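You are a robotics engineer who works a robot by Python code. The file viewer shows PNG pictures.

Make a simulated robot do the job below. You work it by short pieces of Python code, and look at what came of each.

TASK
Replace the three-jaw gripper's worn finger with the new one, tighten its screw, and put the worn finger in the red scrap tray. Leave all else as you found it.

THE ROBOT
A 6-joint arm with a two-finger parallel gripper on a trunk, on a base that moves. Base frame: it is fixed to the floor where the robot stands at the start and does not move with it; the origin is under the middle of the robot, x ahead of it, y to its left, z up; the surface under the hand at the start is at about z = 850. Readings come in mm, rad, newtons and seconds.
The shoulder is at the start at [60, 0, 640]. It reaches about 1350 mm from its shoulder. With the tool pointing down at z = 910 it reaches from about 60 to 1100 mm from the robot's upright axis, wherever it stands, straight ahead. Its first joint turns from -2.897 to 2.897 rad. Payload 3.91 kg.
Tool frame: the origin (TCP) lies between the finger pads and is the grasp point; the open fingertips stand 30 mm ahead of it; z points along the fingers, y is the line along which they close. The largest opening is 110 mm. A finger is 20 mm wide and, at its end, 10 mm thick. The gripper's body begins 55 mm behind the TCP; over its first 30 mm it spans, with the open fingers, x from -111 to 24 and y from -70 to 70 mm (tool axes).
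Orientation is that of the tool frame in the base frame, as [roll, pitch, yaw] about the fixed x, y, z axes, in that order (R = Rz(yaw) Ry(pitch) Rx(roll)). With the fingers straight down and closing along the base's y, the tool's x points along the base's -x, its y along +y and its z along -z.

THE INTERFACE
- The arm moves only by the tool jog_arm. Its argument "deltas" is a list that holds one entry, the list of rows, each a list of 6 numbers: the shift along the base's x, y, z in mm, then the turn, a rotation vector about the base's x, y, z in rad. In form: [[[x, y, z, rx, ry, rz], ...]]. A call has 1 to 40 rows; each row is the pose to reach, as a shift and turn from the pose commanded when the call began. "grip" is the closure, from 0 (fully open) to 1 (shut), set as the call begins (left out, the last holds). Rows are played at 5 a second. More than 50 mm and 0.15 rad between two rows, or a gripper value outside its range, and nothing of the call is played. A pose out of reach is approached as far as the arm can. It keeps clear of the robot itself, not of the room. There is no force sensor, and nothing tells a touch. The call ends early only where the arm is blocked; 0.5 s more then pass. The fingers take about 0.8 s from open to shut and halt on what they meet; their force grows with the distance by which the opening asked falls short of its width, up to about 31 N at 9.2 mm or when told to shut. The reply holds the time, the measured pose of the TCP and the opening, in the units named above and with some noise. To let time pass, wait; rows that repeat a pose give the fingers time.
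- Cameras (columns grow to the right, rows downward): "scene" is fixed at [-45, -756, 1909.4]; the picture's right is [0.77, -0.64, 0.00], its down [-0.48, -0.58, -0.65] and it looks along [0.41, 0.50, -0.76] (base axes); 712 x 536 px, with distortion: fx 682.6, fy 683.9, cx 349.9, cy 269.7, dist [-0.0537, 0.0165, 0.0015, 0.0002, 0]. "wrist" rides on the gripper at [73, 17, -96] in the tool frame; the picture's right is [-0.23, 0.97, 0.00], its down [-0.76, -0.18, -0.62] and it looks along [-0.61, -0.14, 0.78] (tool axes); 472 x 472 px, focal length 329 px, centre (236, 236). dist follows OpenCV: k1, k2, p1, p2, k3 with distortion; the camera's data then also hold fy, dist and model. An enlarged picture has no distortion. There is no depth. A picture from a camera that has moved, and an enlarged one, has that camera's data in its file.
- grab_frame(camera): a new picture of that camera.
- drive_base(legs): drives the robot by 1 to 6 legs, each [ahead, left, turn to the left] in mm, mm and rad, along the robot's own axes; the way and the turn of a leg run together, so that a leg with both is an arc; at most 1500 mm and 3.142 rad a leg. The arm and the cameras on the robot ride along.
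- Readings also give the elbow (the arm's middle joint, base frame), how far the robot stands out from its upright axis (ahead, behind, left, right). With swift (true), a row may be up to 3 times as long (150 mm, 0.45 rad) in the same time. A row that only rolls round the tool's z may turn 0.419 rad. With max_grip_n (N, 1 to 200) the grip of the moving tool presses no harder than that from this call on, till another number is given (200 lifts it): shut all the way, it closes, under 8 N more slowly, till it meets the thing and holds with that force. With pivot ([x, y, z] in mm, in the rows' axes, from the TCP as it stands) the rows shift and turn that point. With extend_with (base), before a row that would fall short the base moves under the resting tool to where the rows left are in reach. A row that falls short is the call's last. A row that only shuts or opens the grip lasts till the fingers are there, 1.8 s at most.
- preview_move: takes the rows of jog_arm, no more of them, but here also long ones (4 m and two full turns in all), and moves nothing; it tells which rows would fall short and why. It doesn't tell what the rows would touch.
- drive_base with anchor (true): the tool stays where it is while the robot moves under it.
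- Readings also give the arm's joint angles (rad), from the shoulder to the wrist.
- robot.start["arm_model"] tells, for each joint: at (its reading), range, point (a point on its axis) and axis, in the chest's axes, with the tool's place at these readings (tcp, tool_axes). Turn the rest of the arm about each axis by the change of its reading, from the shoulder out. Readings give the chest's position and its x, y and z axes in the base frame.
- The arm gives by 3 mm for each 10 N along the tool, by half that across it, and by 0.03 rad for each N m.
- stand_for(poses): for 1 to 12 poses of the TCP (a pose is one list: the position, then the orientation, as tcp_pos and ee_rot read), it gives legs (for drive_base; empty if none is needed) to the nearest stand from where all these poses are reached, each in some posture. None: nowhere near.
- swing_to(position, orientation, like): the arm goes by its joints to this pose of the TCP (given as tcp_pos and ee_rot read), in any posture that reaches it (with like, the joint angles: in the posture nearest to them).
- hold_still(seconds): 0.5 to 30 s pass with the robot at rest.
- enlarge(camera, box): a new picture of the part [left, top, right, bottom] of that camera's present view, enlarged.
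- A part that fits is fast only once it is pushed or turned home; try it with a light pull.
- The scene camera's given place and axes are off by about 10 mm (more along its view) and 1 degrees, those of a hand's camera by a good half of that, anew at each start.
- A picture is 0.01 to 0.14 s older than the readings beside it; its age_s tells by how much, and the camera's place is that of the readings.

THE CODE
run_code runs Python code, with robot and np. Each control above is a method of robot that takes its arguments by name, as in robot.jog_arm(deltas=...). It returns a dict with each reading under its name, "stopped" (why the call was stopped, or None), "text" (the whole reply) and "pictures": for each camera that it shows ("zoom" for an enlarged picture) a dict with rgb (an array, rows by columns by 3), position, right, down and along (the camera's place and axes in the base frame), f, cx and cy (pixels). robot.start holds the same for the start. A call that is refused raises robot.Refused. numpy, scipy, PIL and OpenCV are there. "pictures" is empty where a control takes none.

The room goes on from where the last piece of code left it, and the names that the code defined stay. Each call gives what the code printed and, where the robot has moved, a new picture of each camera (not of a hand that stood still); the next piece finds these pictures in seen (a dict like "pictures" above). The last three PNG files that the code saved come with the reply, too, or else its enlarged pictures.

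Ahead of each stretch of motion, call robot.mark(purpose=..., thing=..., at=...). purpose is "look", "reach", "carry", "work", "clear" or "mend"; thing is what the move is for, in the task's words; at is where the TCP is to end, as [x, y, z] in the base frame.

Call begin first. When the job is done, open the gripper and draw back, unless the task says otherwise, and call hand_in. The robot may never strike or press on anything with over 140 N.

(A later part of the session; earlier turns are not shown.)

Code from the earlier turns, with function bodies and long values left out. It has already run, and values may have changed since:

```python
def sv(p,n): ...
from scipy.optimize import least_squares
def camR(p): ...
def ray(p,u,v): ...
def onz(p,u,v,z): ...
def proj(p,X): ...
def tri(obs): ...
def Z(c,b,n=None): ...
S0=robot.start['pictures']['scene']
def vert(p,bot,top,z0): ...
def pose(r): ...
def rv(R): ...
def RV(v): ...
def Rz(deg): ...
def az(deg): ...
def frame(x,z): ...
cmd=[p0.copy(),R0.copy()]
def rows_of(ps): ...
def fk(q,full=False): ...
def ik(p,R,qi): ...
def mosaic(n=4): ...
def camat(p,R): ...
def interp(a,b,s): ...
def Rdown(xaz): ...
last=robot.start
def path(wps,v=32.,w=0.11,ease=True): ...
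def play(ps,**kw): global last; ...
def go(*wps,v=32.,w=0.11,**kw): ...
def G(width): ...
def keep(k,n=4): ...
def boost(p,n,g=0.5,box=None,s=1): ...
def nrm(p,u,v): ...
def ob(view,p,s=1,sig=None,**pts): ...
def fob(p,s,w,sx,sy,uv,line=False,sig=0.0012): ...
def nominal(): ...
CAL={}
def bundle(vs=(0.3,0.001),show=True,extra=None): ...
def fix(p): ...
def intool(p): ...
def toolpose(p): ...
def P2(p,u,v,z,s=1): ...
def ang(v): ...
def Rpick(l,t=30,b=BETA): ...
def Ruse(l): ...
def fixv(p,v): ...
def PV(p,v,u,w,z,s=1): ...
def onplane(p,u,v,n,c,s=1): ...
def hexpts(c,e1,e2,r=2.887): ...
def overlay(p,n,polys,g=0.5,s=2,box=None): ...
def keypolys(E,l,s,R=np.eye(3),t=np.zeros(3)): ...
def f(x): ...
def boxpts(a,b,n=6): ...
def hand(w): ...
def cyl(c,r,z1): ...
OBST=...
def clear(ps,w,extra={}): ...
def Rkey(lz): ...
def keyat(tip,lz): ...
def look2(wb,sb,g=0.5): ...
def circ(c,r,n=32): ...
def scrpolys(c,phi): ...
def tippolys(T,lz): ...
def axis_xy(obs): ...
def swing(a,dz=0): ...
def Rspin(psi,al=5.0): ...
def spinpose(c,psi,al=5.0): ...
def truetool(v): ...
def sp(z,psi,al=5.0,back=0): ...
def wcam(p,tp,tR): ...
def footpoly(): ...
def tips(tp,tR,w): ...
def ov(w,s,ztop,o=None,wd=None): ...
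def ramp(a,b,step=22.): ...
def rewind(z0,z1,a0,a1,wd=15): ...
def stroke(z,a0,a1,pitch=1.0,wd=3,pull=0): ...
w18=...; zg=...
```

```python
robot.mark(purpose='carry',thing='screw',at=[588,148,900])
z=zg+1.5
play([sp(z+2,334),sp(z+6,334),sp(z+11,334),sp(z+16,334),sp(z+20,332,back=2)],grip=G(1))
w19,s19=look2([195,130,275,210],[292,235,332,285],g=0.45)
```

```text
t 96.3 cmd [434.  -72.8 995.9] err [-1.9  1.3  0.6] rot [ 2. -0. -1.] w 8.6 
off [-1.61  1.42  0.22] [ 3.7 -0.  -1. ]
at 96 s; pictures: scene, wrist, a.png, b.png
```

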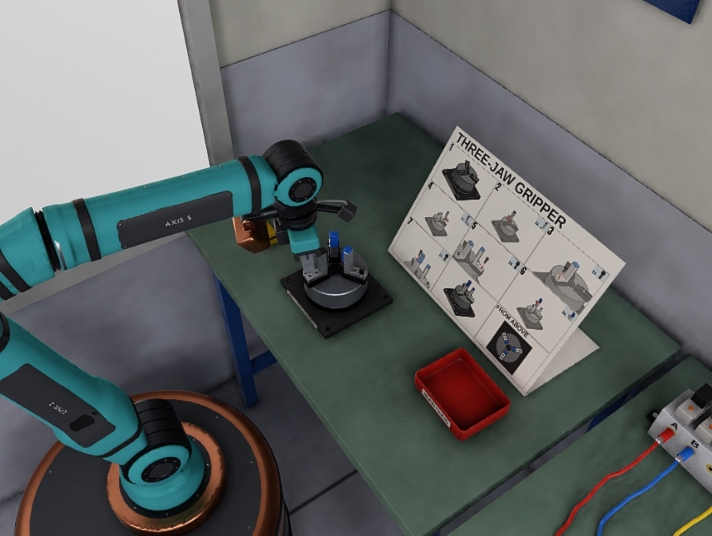

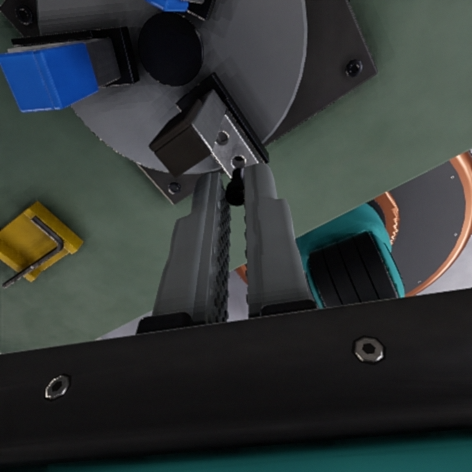

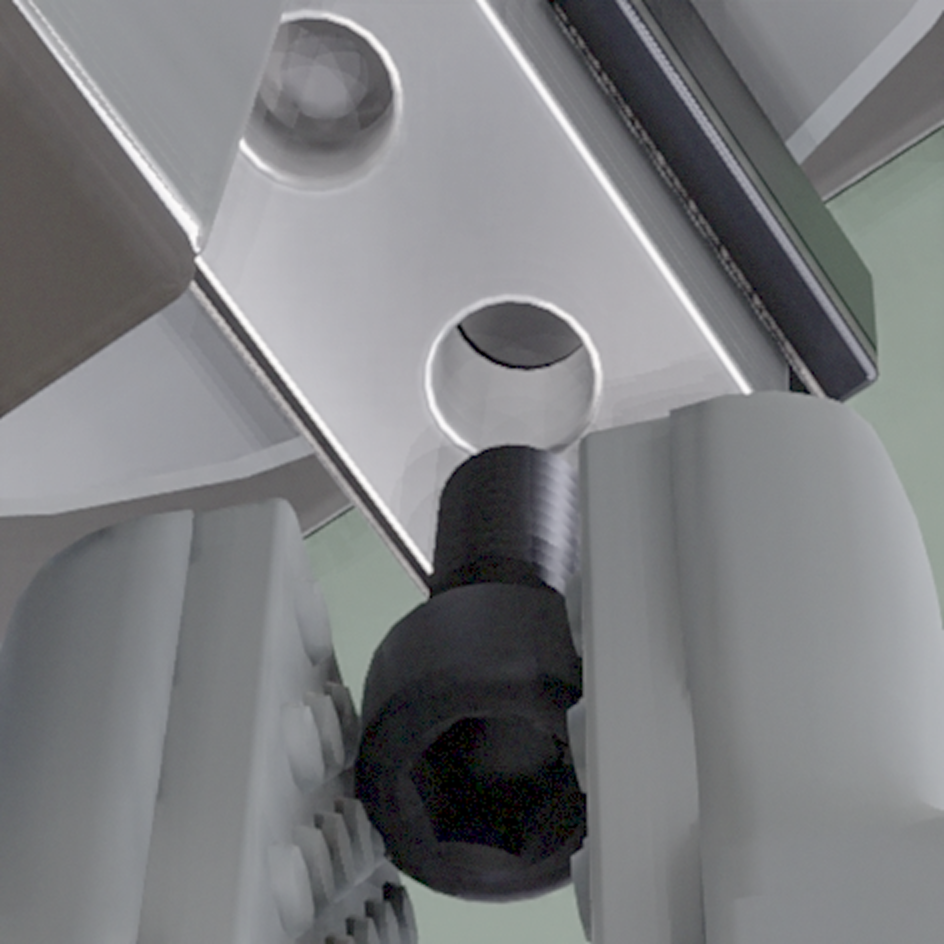

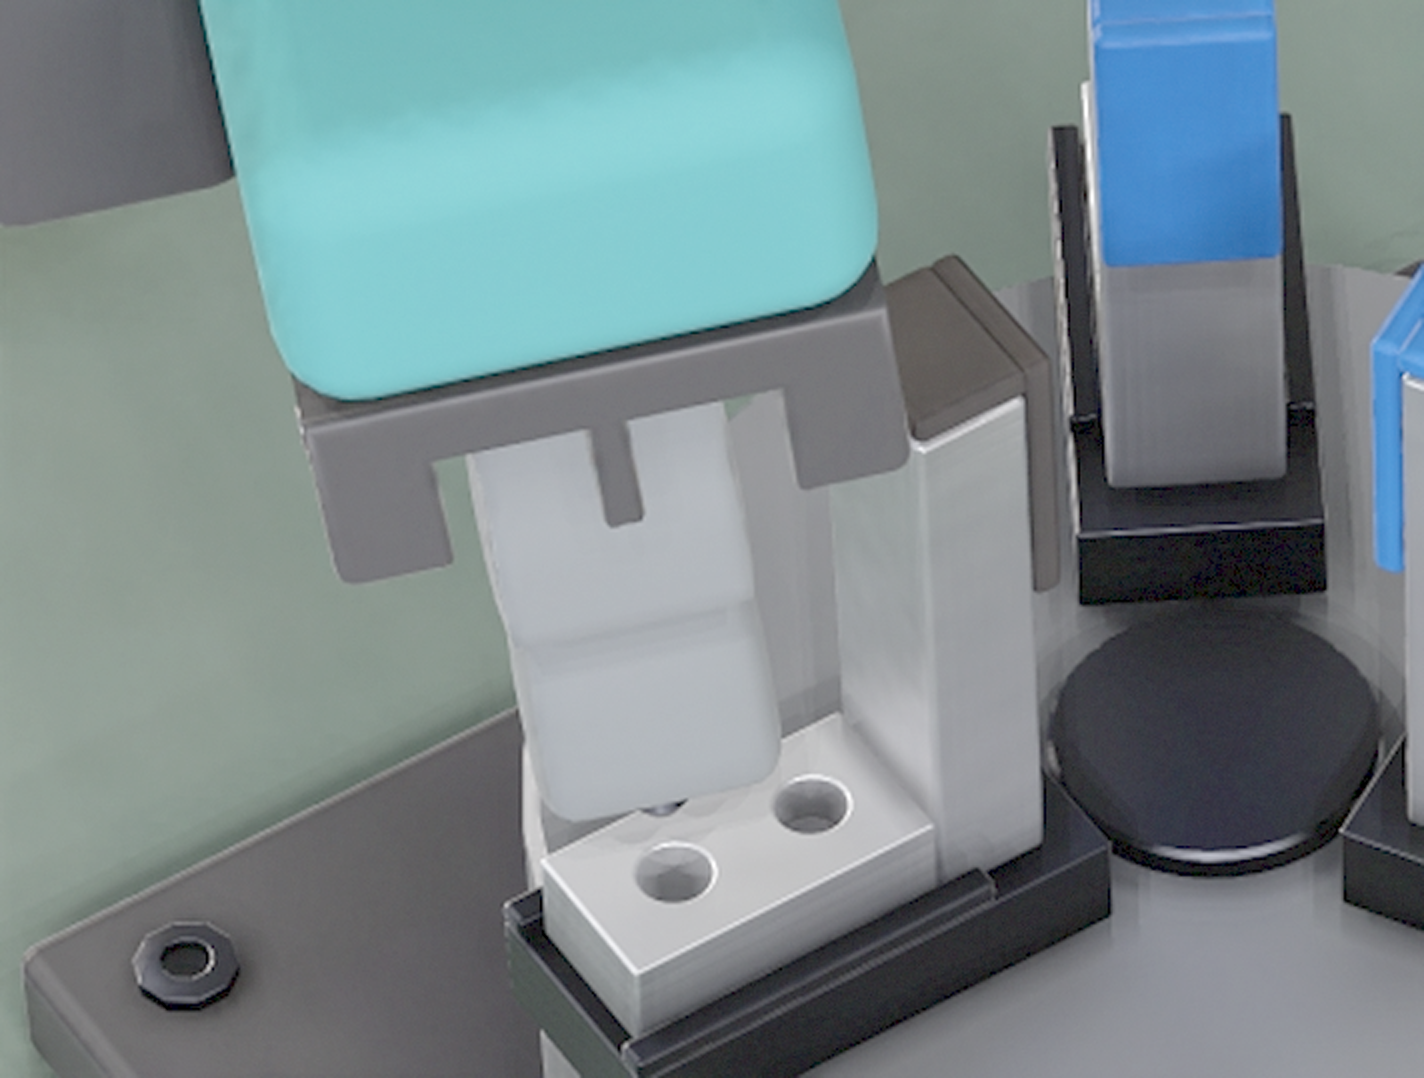

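```python
def circ3(c,n,r,k=40):
    n=n/np.linalg.norm(n);a=np.cross(n,[0,1,0.01]);a/=np.linalg.norm(a);b=np.cross(n,a);return np.array([c+r*(np.cos(t)*a+np.sin(t)*b) for t in np.arange(k)*2*np.pi/k])
def screw_parts(H,d,L=16): return [circ3(H+0.4*d,d,4.95),circ3(H+5.8*d,d,4.9),circ3(H+(6+L-.5)*d,d,2.95),circ3(H,d,3.35)]
def sup(p,P,n): return (proj(p,P)*2-0.5)@np.array(n)
T19=intool(w19);tp,tR=cmd[0]+np.array([-1.8,1.2,0.7]),cmd[1]
def f(x):
    H=x[:3];d=np.r_[x[3:5],1];d/=np.linalg.norm(d);P=screw_parts(H,d,x[5])
    r=[sup(T19,P[0],(0,1)).max()-902,sup(T19,P[0],(1,0)).min()-354,sup(T19,P[1],(0,1)).min()-583,sup(T19,P[2],(0,1)).min()-445,sup(T19,P[2],(1,0)).min()-441,sup(T19,P[3],(0,1)).min()-713,sup(T19,P[3],(1,0)).min()-398]
    Pw=P[2]@tR.T+tp;uv=proj(fix(s19),Pw)*2-.5;r+=[(uv[:,1].max()-815)*.5,(uv[:,0].mean()-663)*.5]
    return np.r_[np.array(r)/3,x[1]/.2,(x[5]-16)/1,(x[2]-24.5)/.7,x[4]/.02]
s=least_squares(f,[0,0,24.5,0,0,16]);print(s.x,s.fun.round(1))
H=s.x[:3];dS=np.r_[s.x[3:5],1];dS/=np.linalg.norm(dS)
overlay(T19,'a',screw_parts(H,dS,s.x[5]),g=0.45)
ob(19,w19,2,w_pin=(312,100),w_hole=(513,378));ob('S',s19,2,w_hole=(677,872))
```

```text
[-0.201  0.029 24.536  0.005  0.036 14.661] [ 0.8  0.   0.7 -0.7 -0.4 -1.1  0.4 -0.6 -1.5  0.1 -1.3  0.1  1.8]
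at 96 s; pictures: a.png
```

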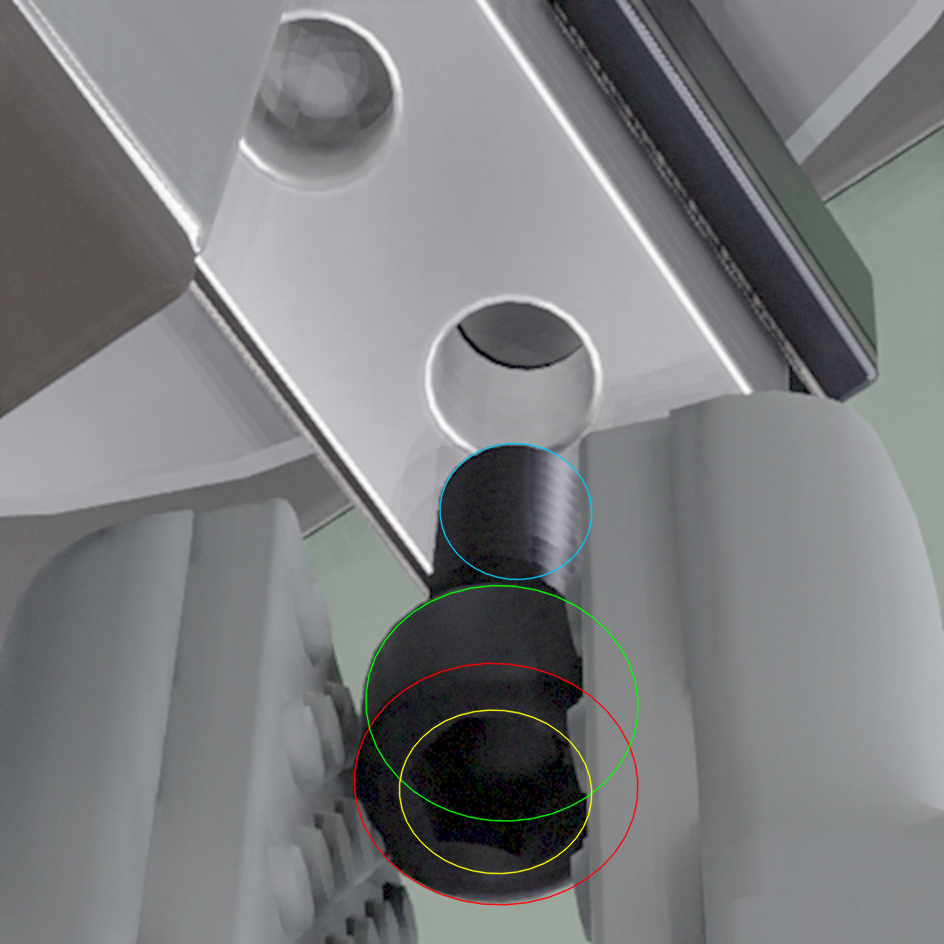

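```python
bundle(vs=(0.8,0.0015),show=False);X=CAL['X'];print(X['w_hole'],X['n_hole'])
Sf=fix(S0)
b1=onz(Sf,389,250,850);b2=onz(Sf,523,394,850);bd=(b1-b2)/np.linalg.norm(b1-b2)
o,d=ray(Sf,458,126);b3=o+d*((b1-o)@bd)/(d@bd);print(b1,b2,b3)
BP=np.array([b1+(b3-b1)*u+(b2-b1)*v for u in np.linspace(0,1,25) for v in np.linspace(0,1,35)])
from scipy.spatial import cKDTree
bt=cKDTree(BP);OBST['board']=lambda P: bt.query(P)[0]
NH=X['n_hole'];ND=ang(X['n_c2']-X['n_p1']);print(ND)
off=np.array([-1.8,1.0,1.0])
TIP=H+dS*21.3
def scrat(tip,psi): R=Rdown(psi);return (np.array(tip)-R@TIP-off,R)
wps=[(cmd[0]+[-2,18,22],Rspin(322,4)),scrat([470,25,1000],285),scrat(NH+[-8,-12,75],205),scrat(NH+[0,0,30],196),scrat(NH+[0,0,7],196)]
ps=path(wps);print(len(ps),clear(ps,9,dict(screw=np.array([TIP]))))
robot.mark(purpose='carry',thing='screw',at=list(scrat(NH-[0,0,10],196)[0]))
```

```text
[437.043 -72.549 939.316] [587.859 148.453 859.224]
[651.866 -59.94  850.   ] [ 599.678 -474.034  850.   ] [ 800.337  -78.651 1110.471]
33.53601740480269
25 {'body': (57.0, 'newf', 24), 'copper': (79.7, 'newf', 24), 'cam': (88.4, 'newf', 24), 'fing': (5.7, 'newf', 24), 'screw': (13.3, 'newf', 22)}
at 96 s; pictures: none, as the robot has not moved
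```

```python
play(ps)
w20,s20=look2([195,130,275,210],[280,185,325,230],g=0.45);w20b=Z('wrist',[150,60,330,240]);boost(w20b,'c',0.5,s=2)
```

```text
t 101.9 cmd [589.8 146.7 911. ] err [-2.2  2.7  0.2] rot [-2.  5.  1.] w 8.6 
off [-1.47  1.38 -0.39] [ 0.5  4.7 -1.2]
at 102 s; pictures: scene, wrist, a.png, b.png, c.png
```

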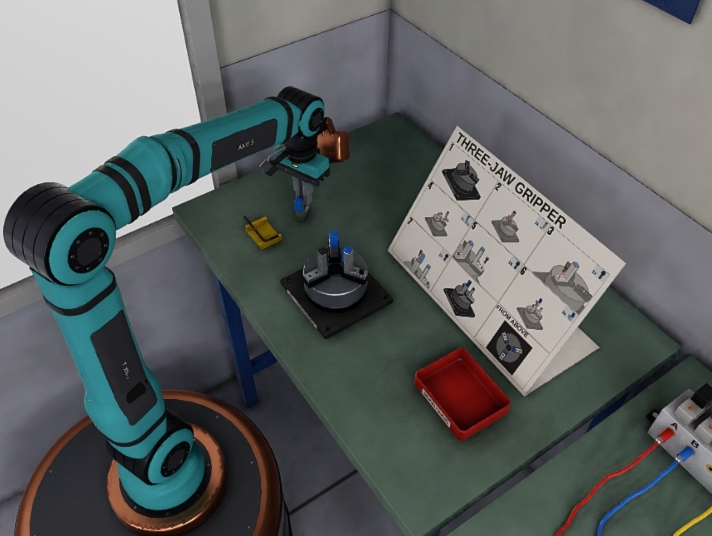

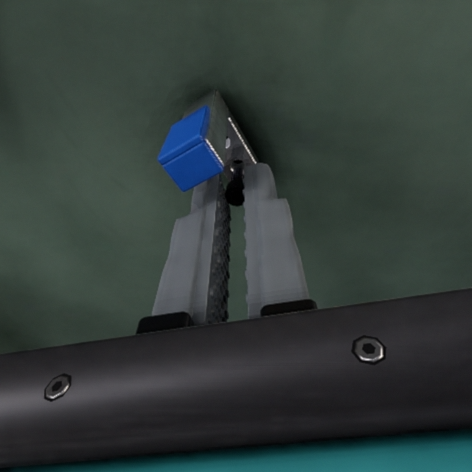

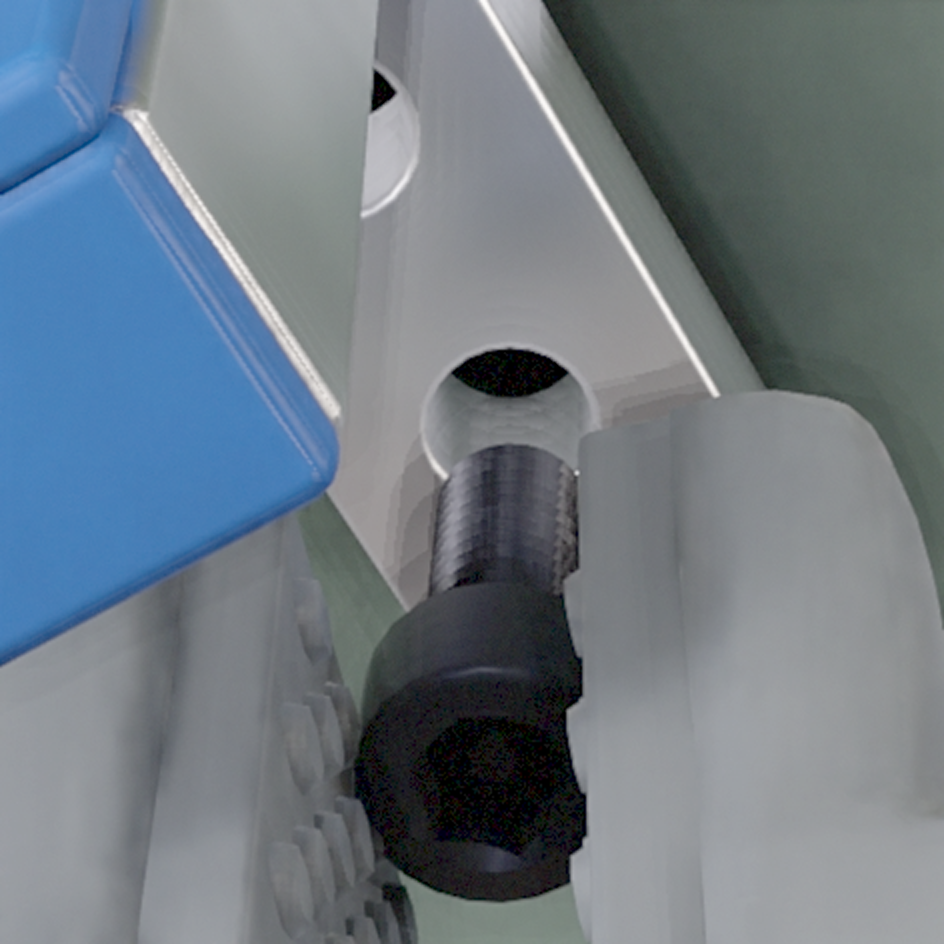

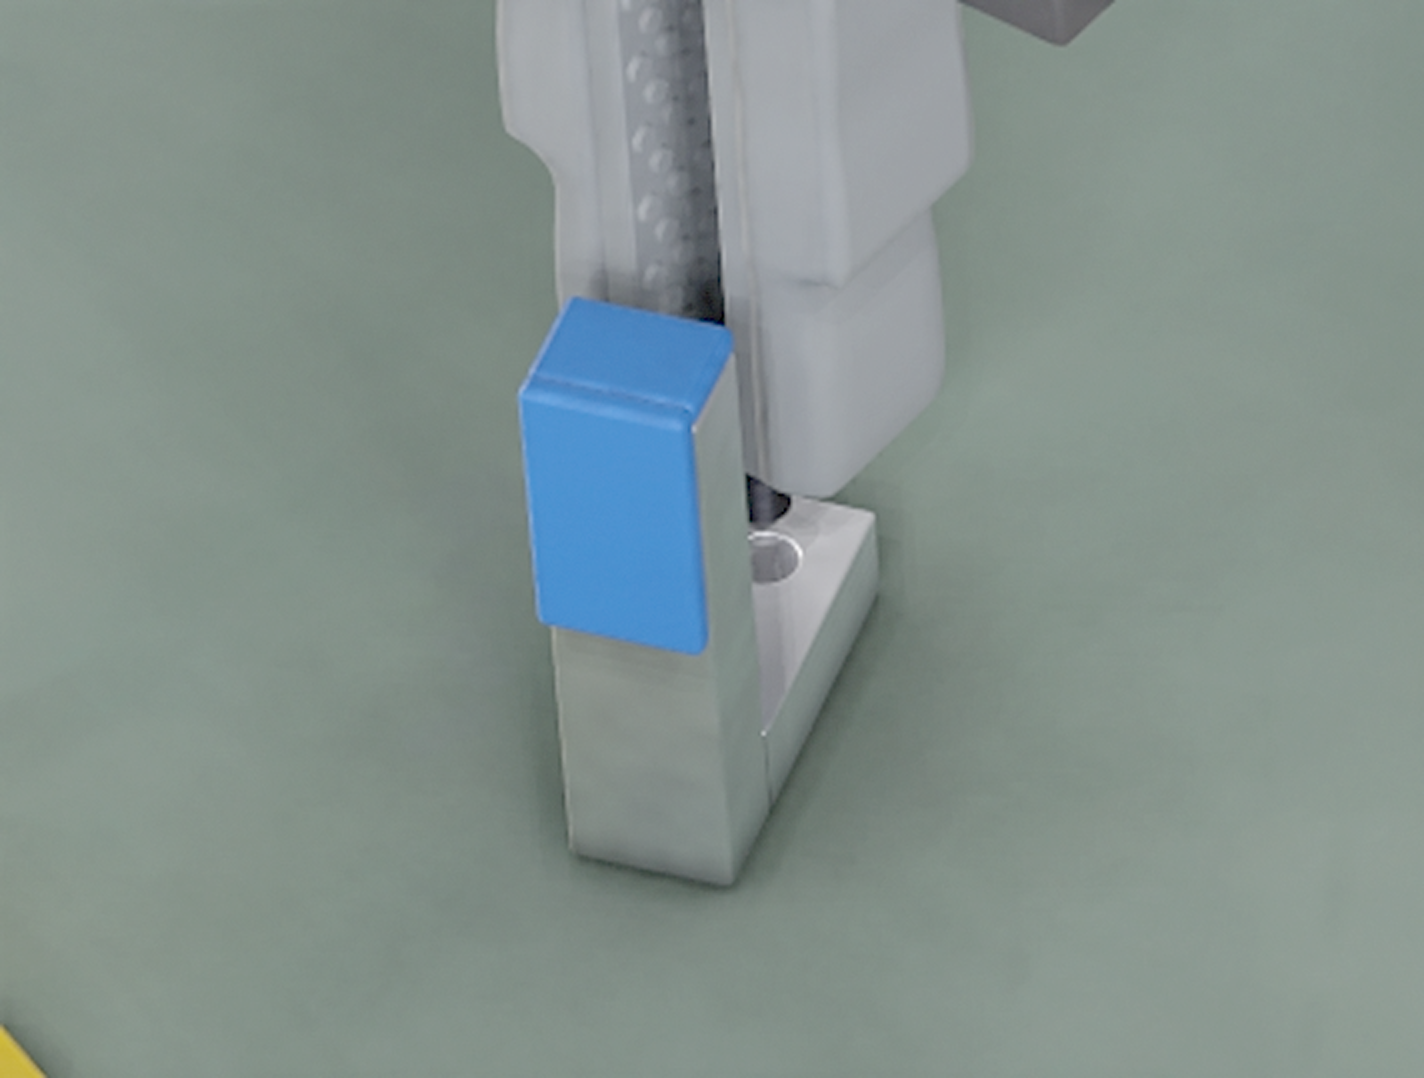

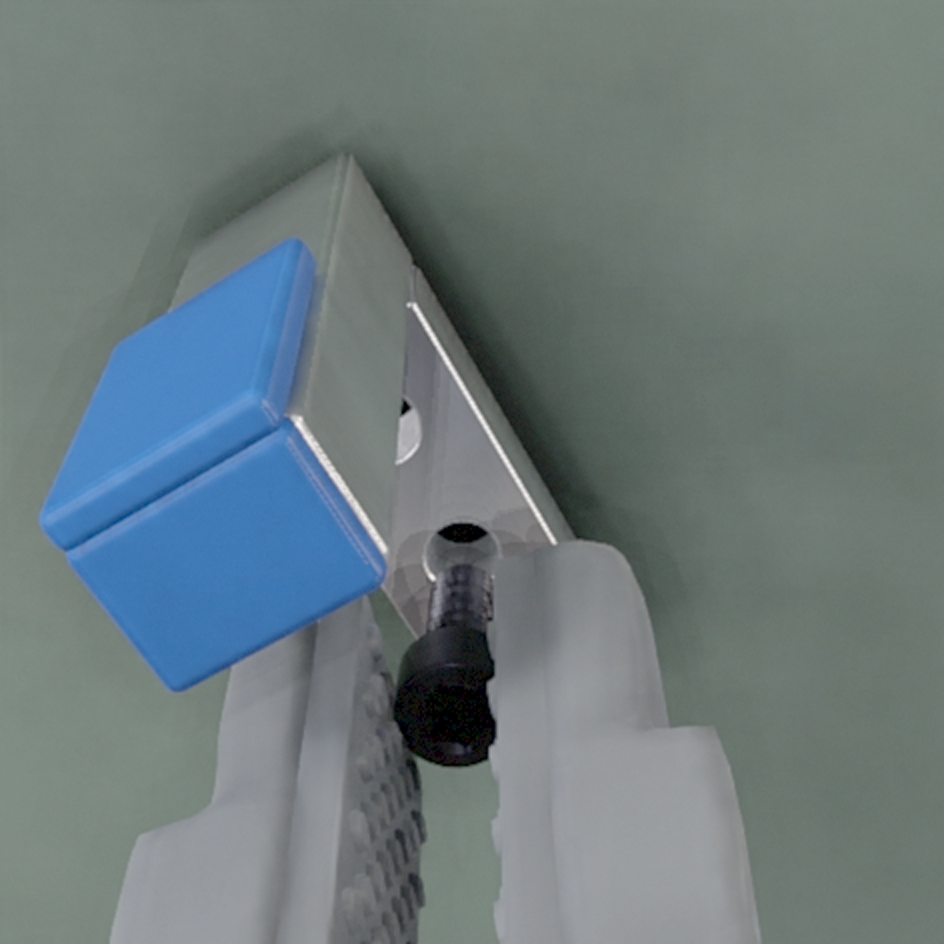

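```python
W,S=fix(w20),fix(s20)
hh,r1=tri([(W,510/2,426/2),(S,770/2,557.5/2)]);tt_,r2=tri([(W,513/2,511/2),(S,763.5/2,503.5/2)]);print(hh,r1,tt_,r2,tt_-hh)
o,d=ray(W,510/2,426/2);print('hole',hh)
overlay(S,'b',[circ(hh,3.4),circ(tt_,2.95)],s=4,box=[1300,850,1800,1300]);overlay(W,'a',[circ(hh,3.4),circ(tt_,2.95)],g=0.45)
```

```text
[587.9   148.545 859.297] [0.22, 0.22] [587.896 148.698 866.216] [0.06, 0.06] [-0.005  0.153  6.92 ]
hole [587.9   148.545 859.297]
at 102 s; pictures: b.png, a.png
```

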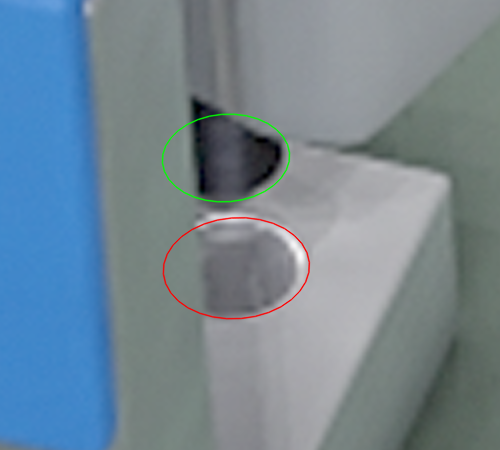

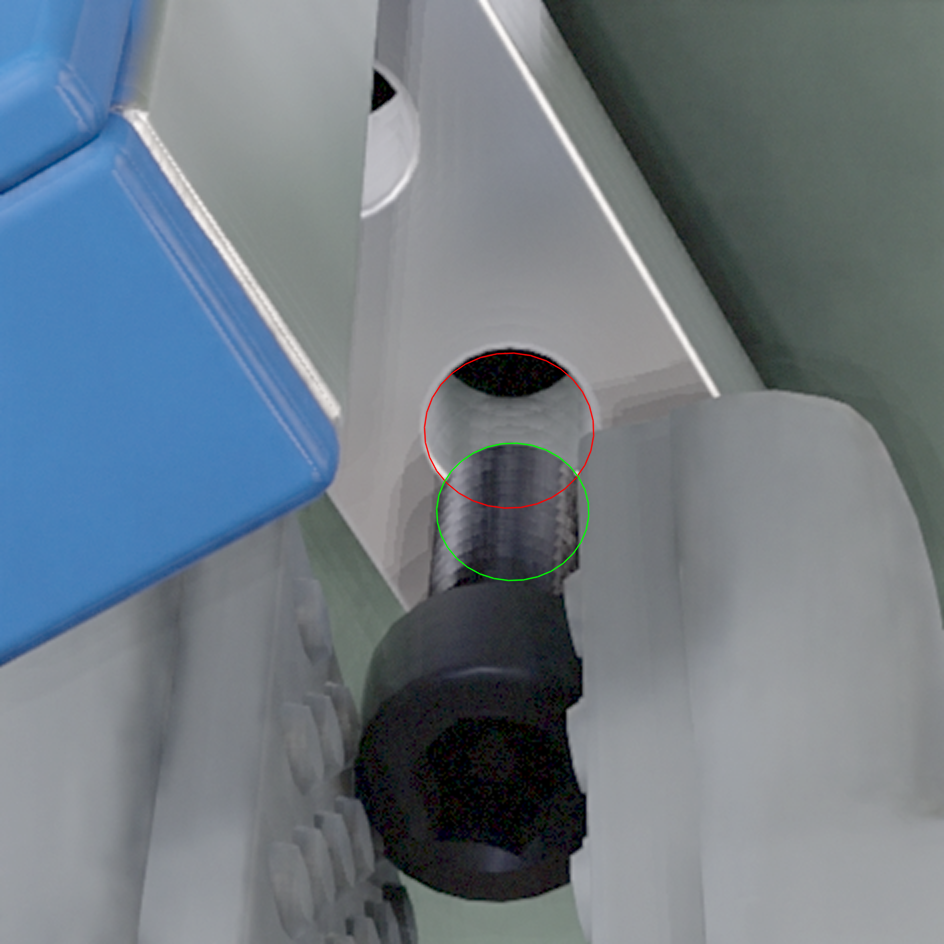

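```python
c0,R_=cmd[0].copy(),cmd[1].copy()
play([(c0+[0,-.1,-z],R_) for z in (2.5,5,7,9,11,13,15,15.5)])
w21,s21=look2([195,130,275,210],[280,185,325,230],g=0.45)
```

```text
t 103.9 cmd [589.8 146.6 895.5] err [-2.3  1.2  0.8] rot [-1.  3.  1.] w 8.6 
off [-1.45  2.11  0.48] [-1.3  2.3  0.2]
at 104 s; pictures: scene, wrist, a.png, b.png
```

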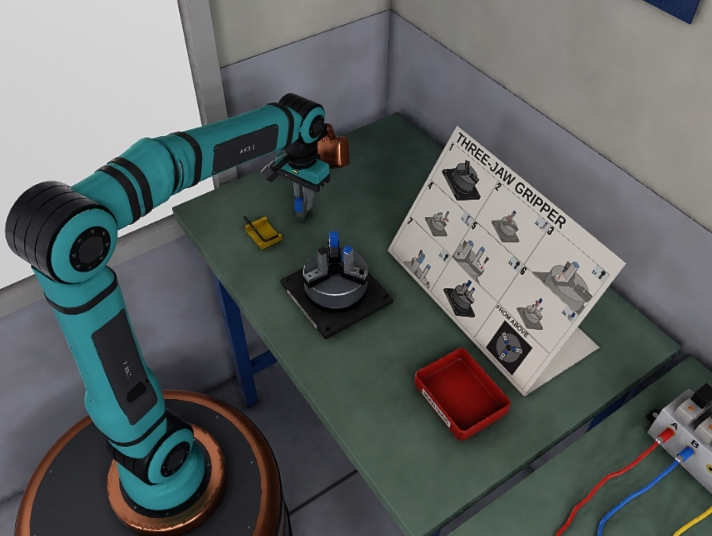

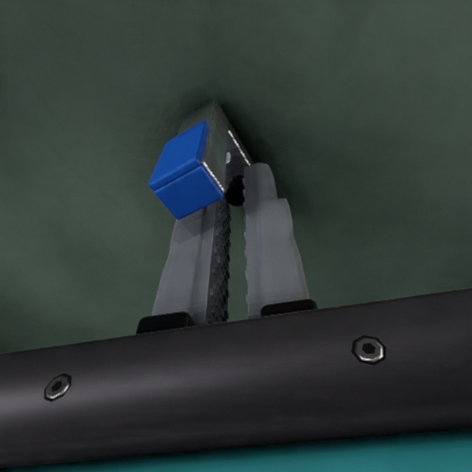

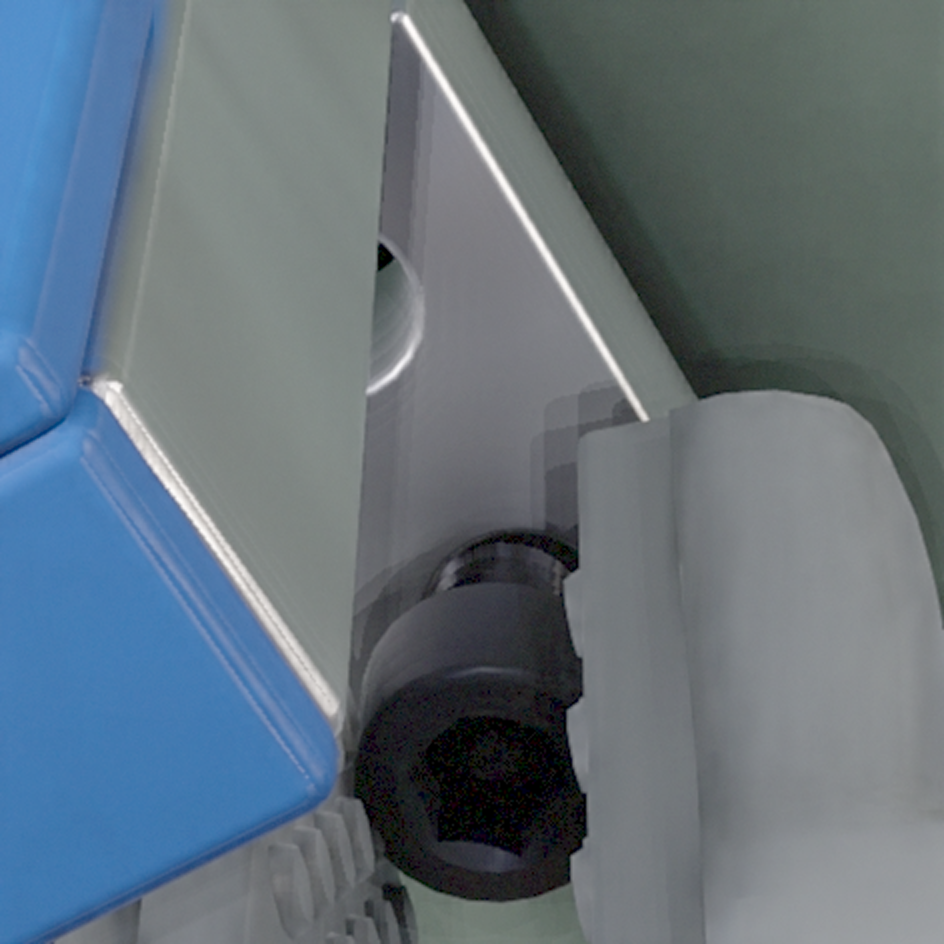

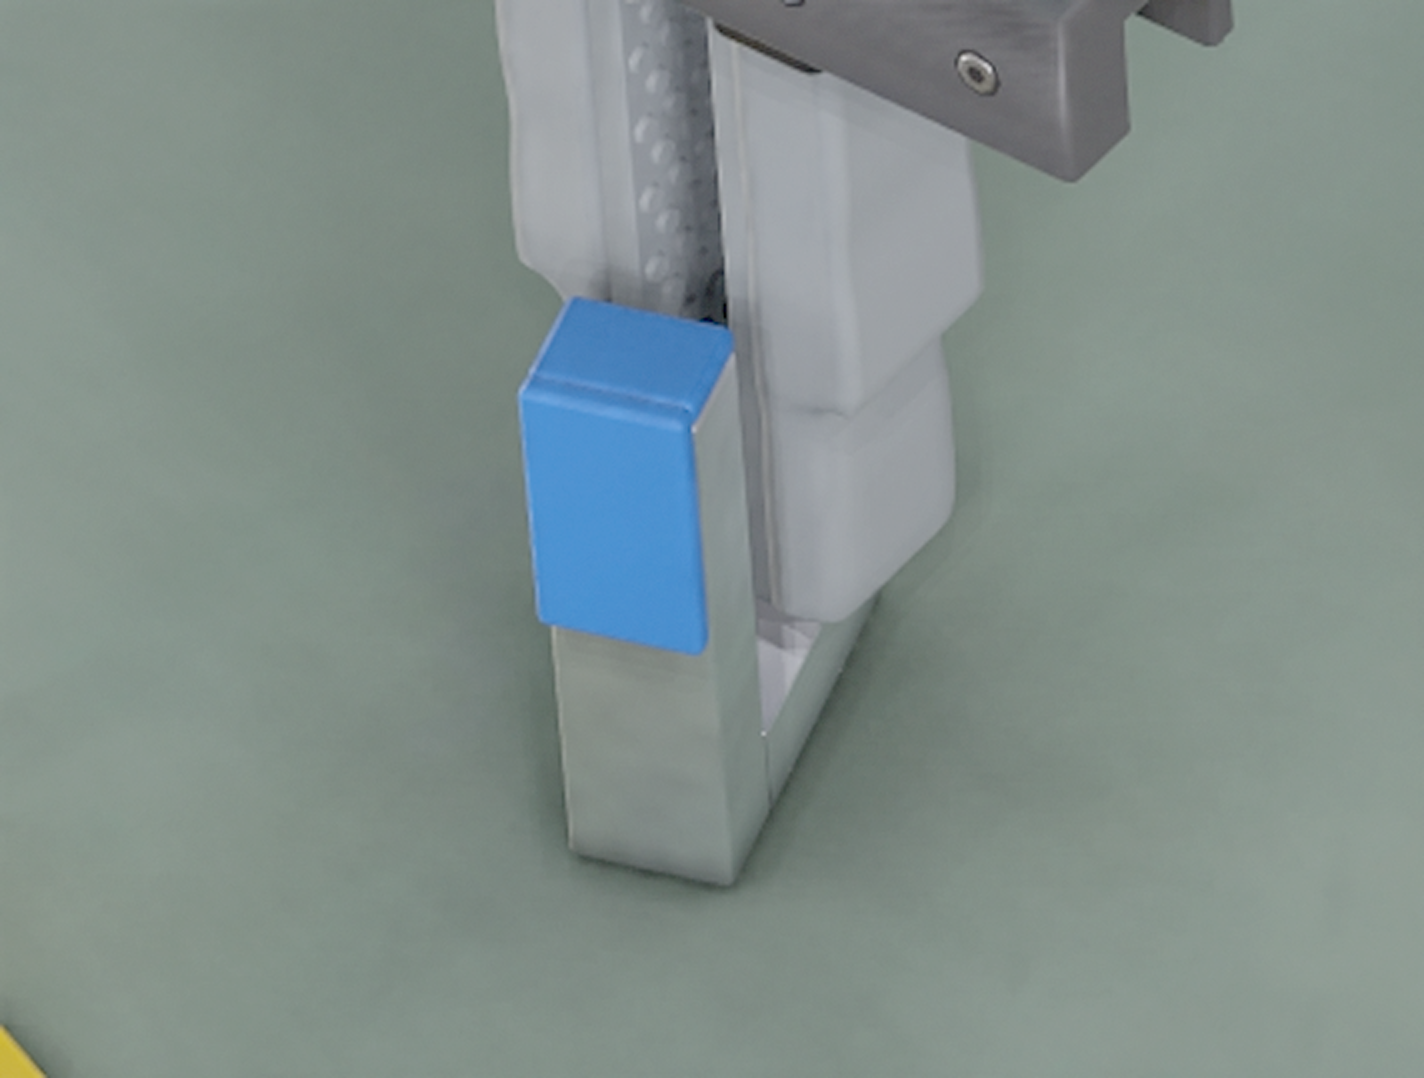

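```python
robot.mark(purpose='clear',thing='screw',at=list(cmd[0]+[0,0,60]))
play([(cmd[0],cmd[1])],grip=G(14))
w22=Z('wrist',[195,130,275,210]);boost(w22,'c',0.45,s=2)
WH=X['w_hole'];WD=ang((X['w_ey']+X['w_em'])-(X['w_py']+X['w_pm']));print(WD,ang(X['w_ey']-X['w_py']),ang(WH-X['w_pin']))
WD=174.1
off=np.array([-1.7,0.9,1.3])
Rw=Rdown(WD);Pw=np.r_[(WH-27*az(WD))[:2],986.]-off
c0=cmd[0].copy()
ps=path([(c0+[1,1,20],cmd[1]),(c0+[0,-4,75],Rdown(194)),(np.array([520,30,1040.]),Rdown(184)),(Pw+[2,14,56],Rw),(Pw+[0,0,42],Rw)])
print(len(ps),clear(ps,28))
play(ps[:3])
robot.mark(purpose='reach',thing='worn finger',at=list(Pw))
play(ps[3:],grip=G(28))
w23,s23=look2([170,40,330,200],[280,185,325,230],g=0.5)
```

```text
t 104.5 cmd [589.8 146.6 895.5] err [-2.   0.9  0.6] rot [-4.  4.  1.] w 13.5 
174.32245783565395 174.23916526793505 174.24975870783678
13 {'body': (58.0, 'newf', 0), 'copper': (81.0, 'newf', 0), 'cam': (89.2, 'newf', 0), 'fing': (6.0, 'newf', 1)}
t 106.0 cmd [590.  143.6 959.5] err [-2.3  1.5  0.4] rot [2. 4. 2.] w 13.5 
t 108.7 cmd [ 465.6  -76.2 1026.7] err [-3.   0.6  1.8] rot [ 3. -1. -5.] w 27.7 
off [-0.64  1.63  0.89] [ 3.  -2.2 -5.1]
at 109 s; pictures: scene, wrist, c.png, a.png, b.png
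```

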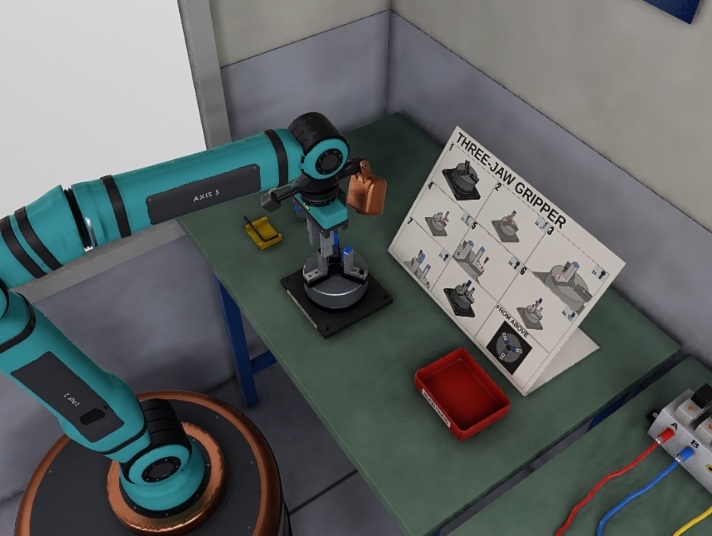

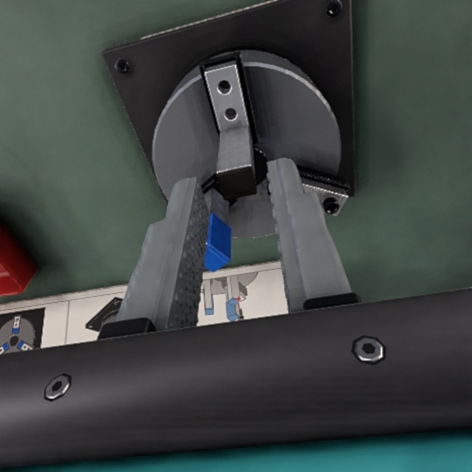

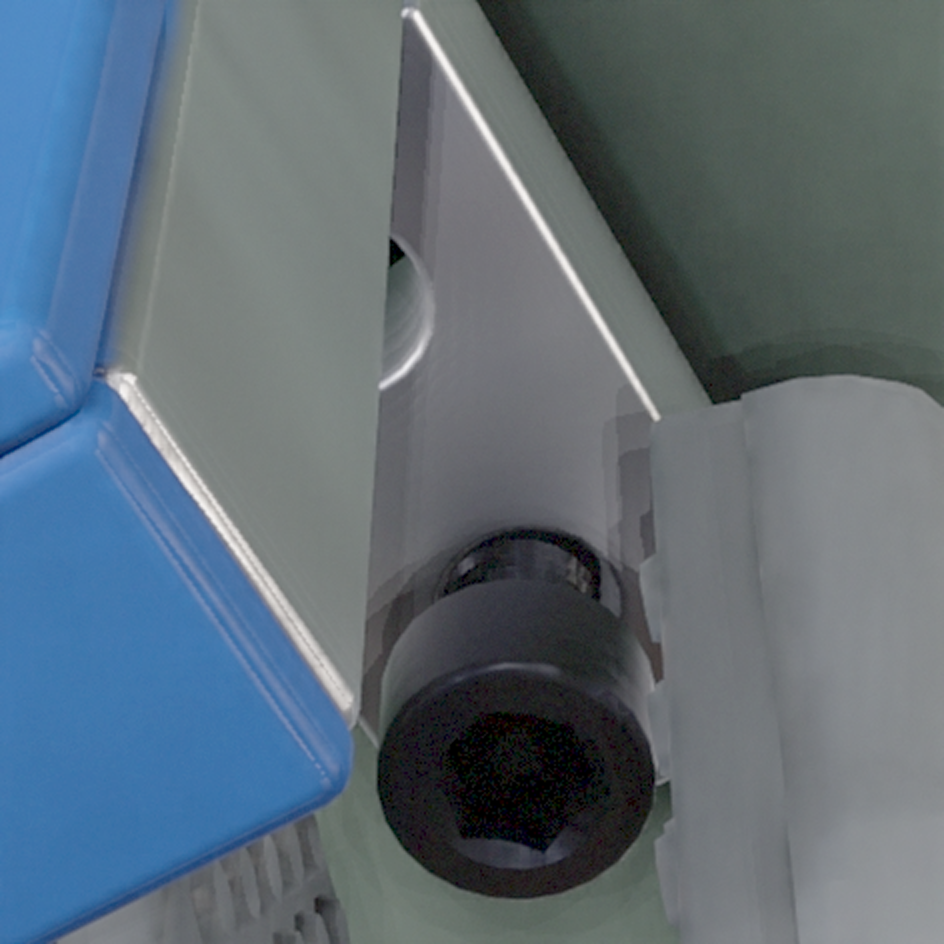

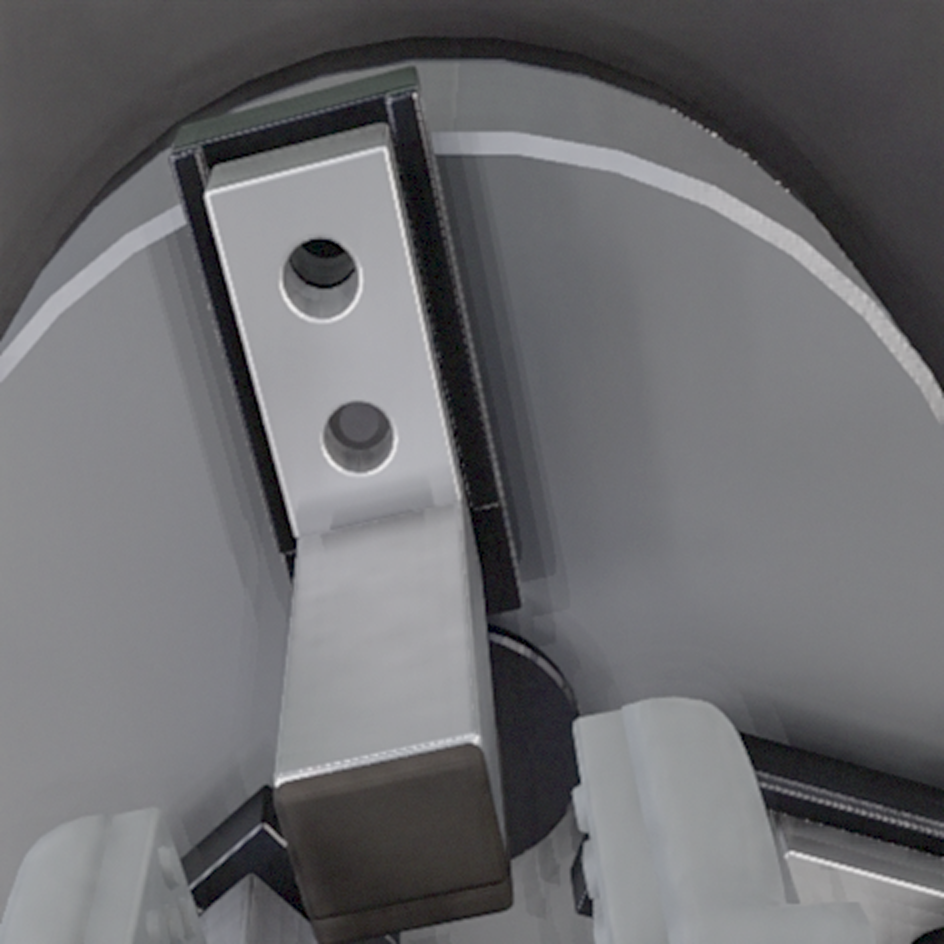

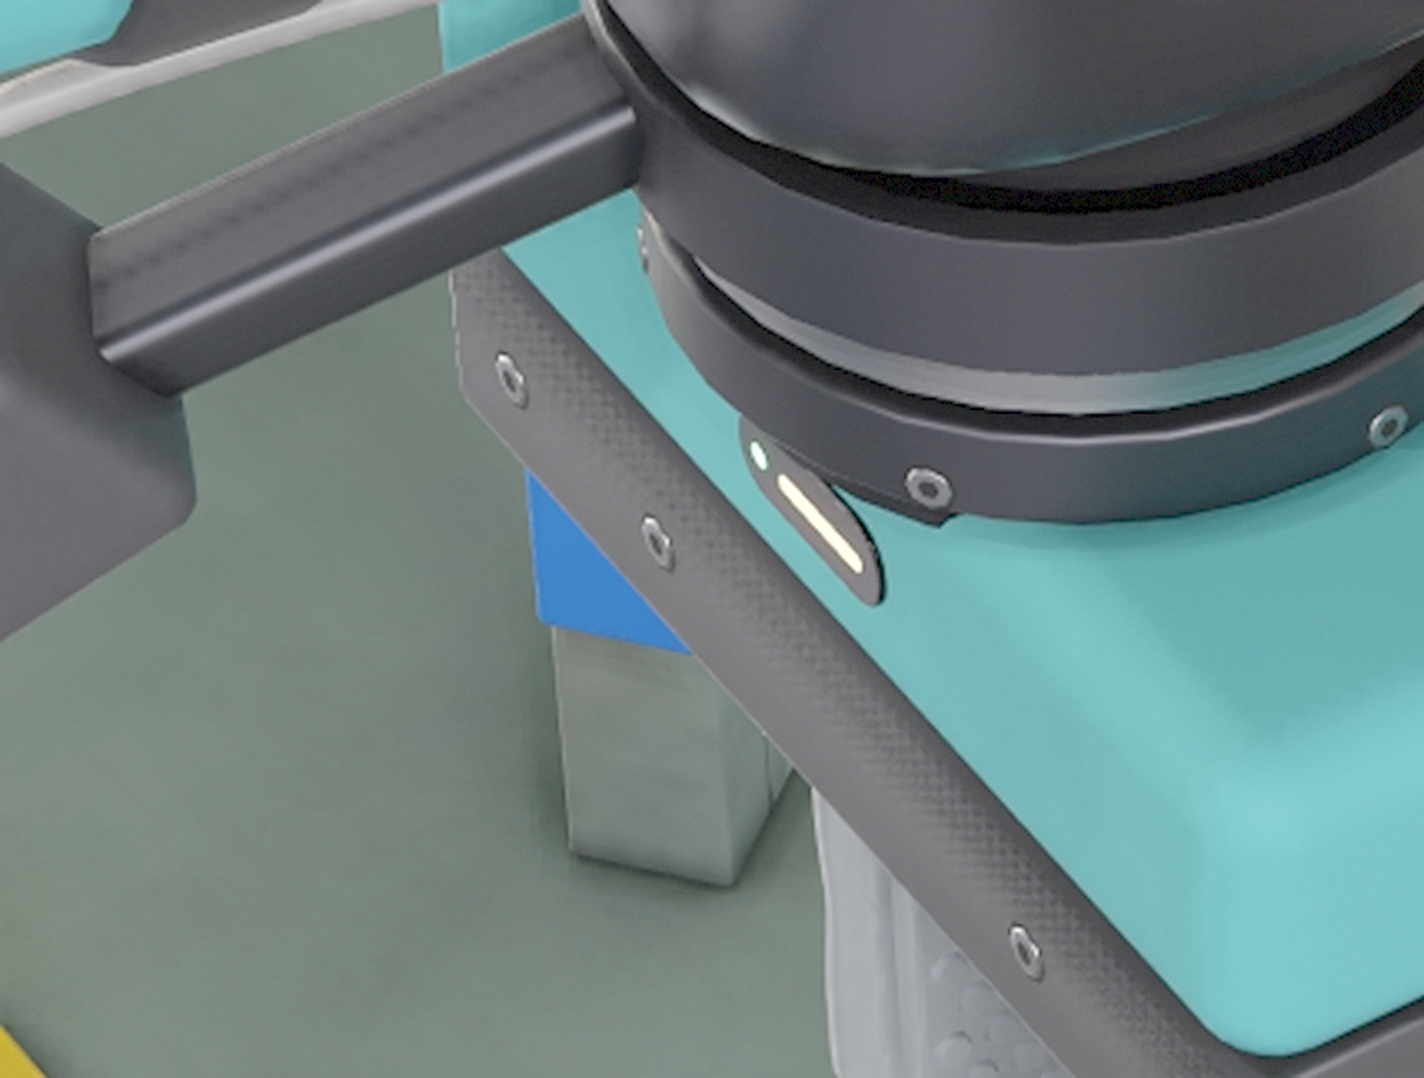

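```python
ob(23,w23,2,w_em=(207,193),w_ey=(387,148),w_pm=(297,537),w_py=(461,500),w_pin=(360,438),w_hole=(321,279),t1=(476,738))
zz=Z('wrist',[100,0,360,260]);boost(zz,'c',0.5,s=2)
bundle(vs=(0.8,0.0015),show=False);X=CAL['X'];WH=X['w_hole']
tp,tR=truetool(23);off=tp-cmd[0];print('true-cmd',off,rv(tR@cmd[1].T)*1e3,WH,X['w_pin'])
WD=174.25;Rw=Rdown(WD);Pw=np.r_[(WH-27*az(WD))[:2],986.]-off
go((Pw,Rw),v=14)
w24=Z('wrist',[170,100,330,260]);overlay(wcam(w24,cmd[0]+off,cmd[1]),'a',[footpoly(),circ(WH,3.4)])
play([(Pw,Rw)],grip=1.0)
w25=Z('wrist',[170,100,330,260]);boost(w25,'b',0.5,s=2)
SEAT=dict(cmd=(Pw.copy(),Rw.copy()),w=w25,full=mosaic(2),s=Z('scene',[292,245,332,290]))
```

```text
true-cmd [-1.637  1.245  0.864] [ 2.829 -0.861 -4.623] [437.198 -72.43  939.319] [451.096 -73.768 939.31 ]
t 110.1 cmd [465.7 -76.4 985.1] err [-2.2  1.3 -0.3] rot [ 0. -1.  3.] w 27.7 
t 110.7 cmd [465.7 -76.4 985.1] err [-2.2  1.5 -0.4] rot [1. 1. 3.] w 15.7
at 111 s; pictures: scene, wrist, c.png, a.png, b.png
```

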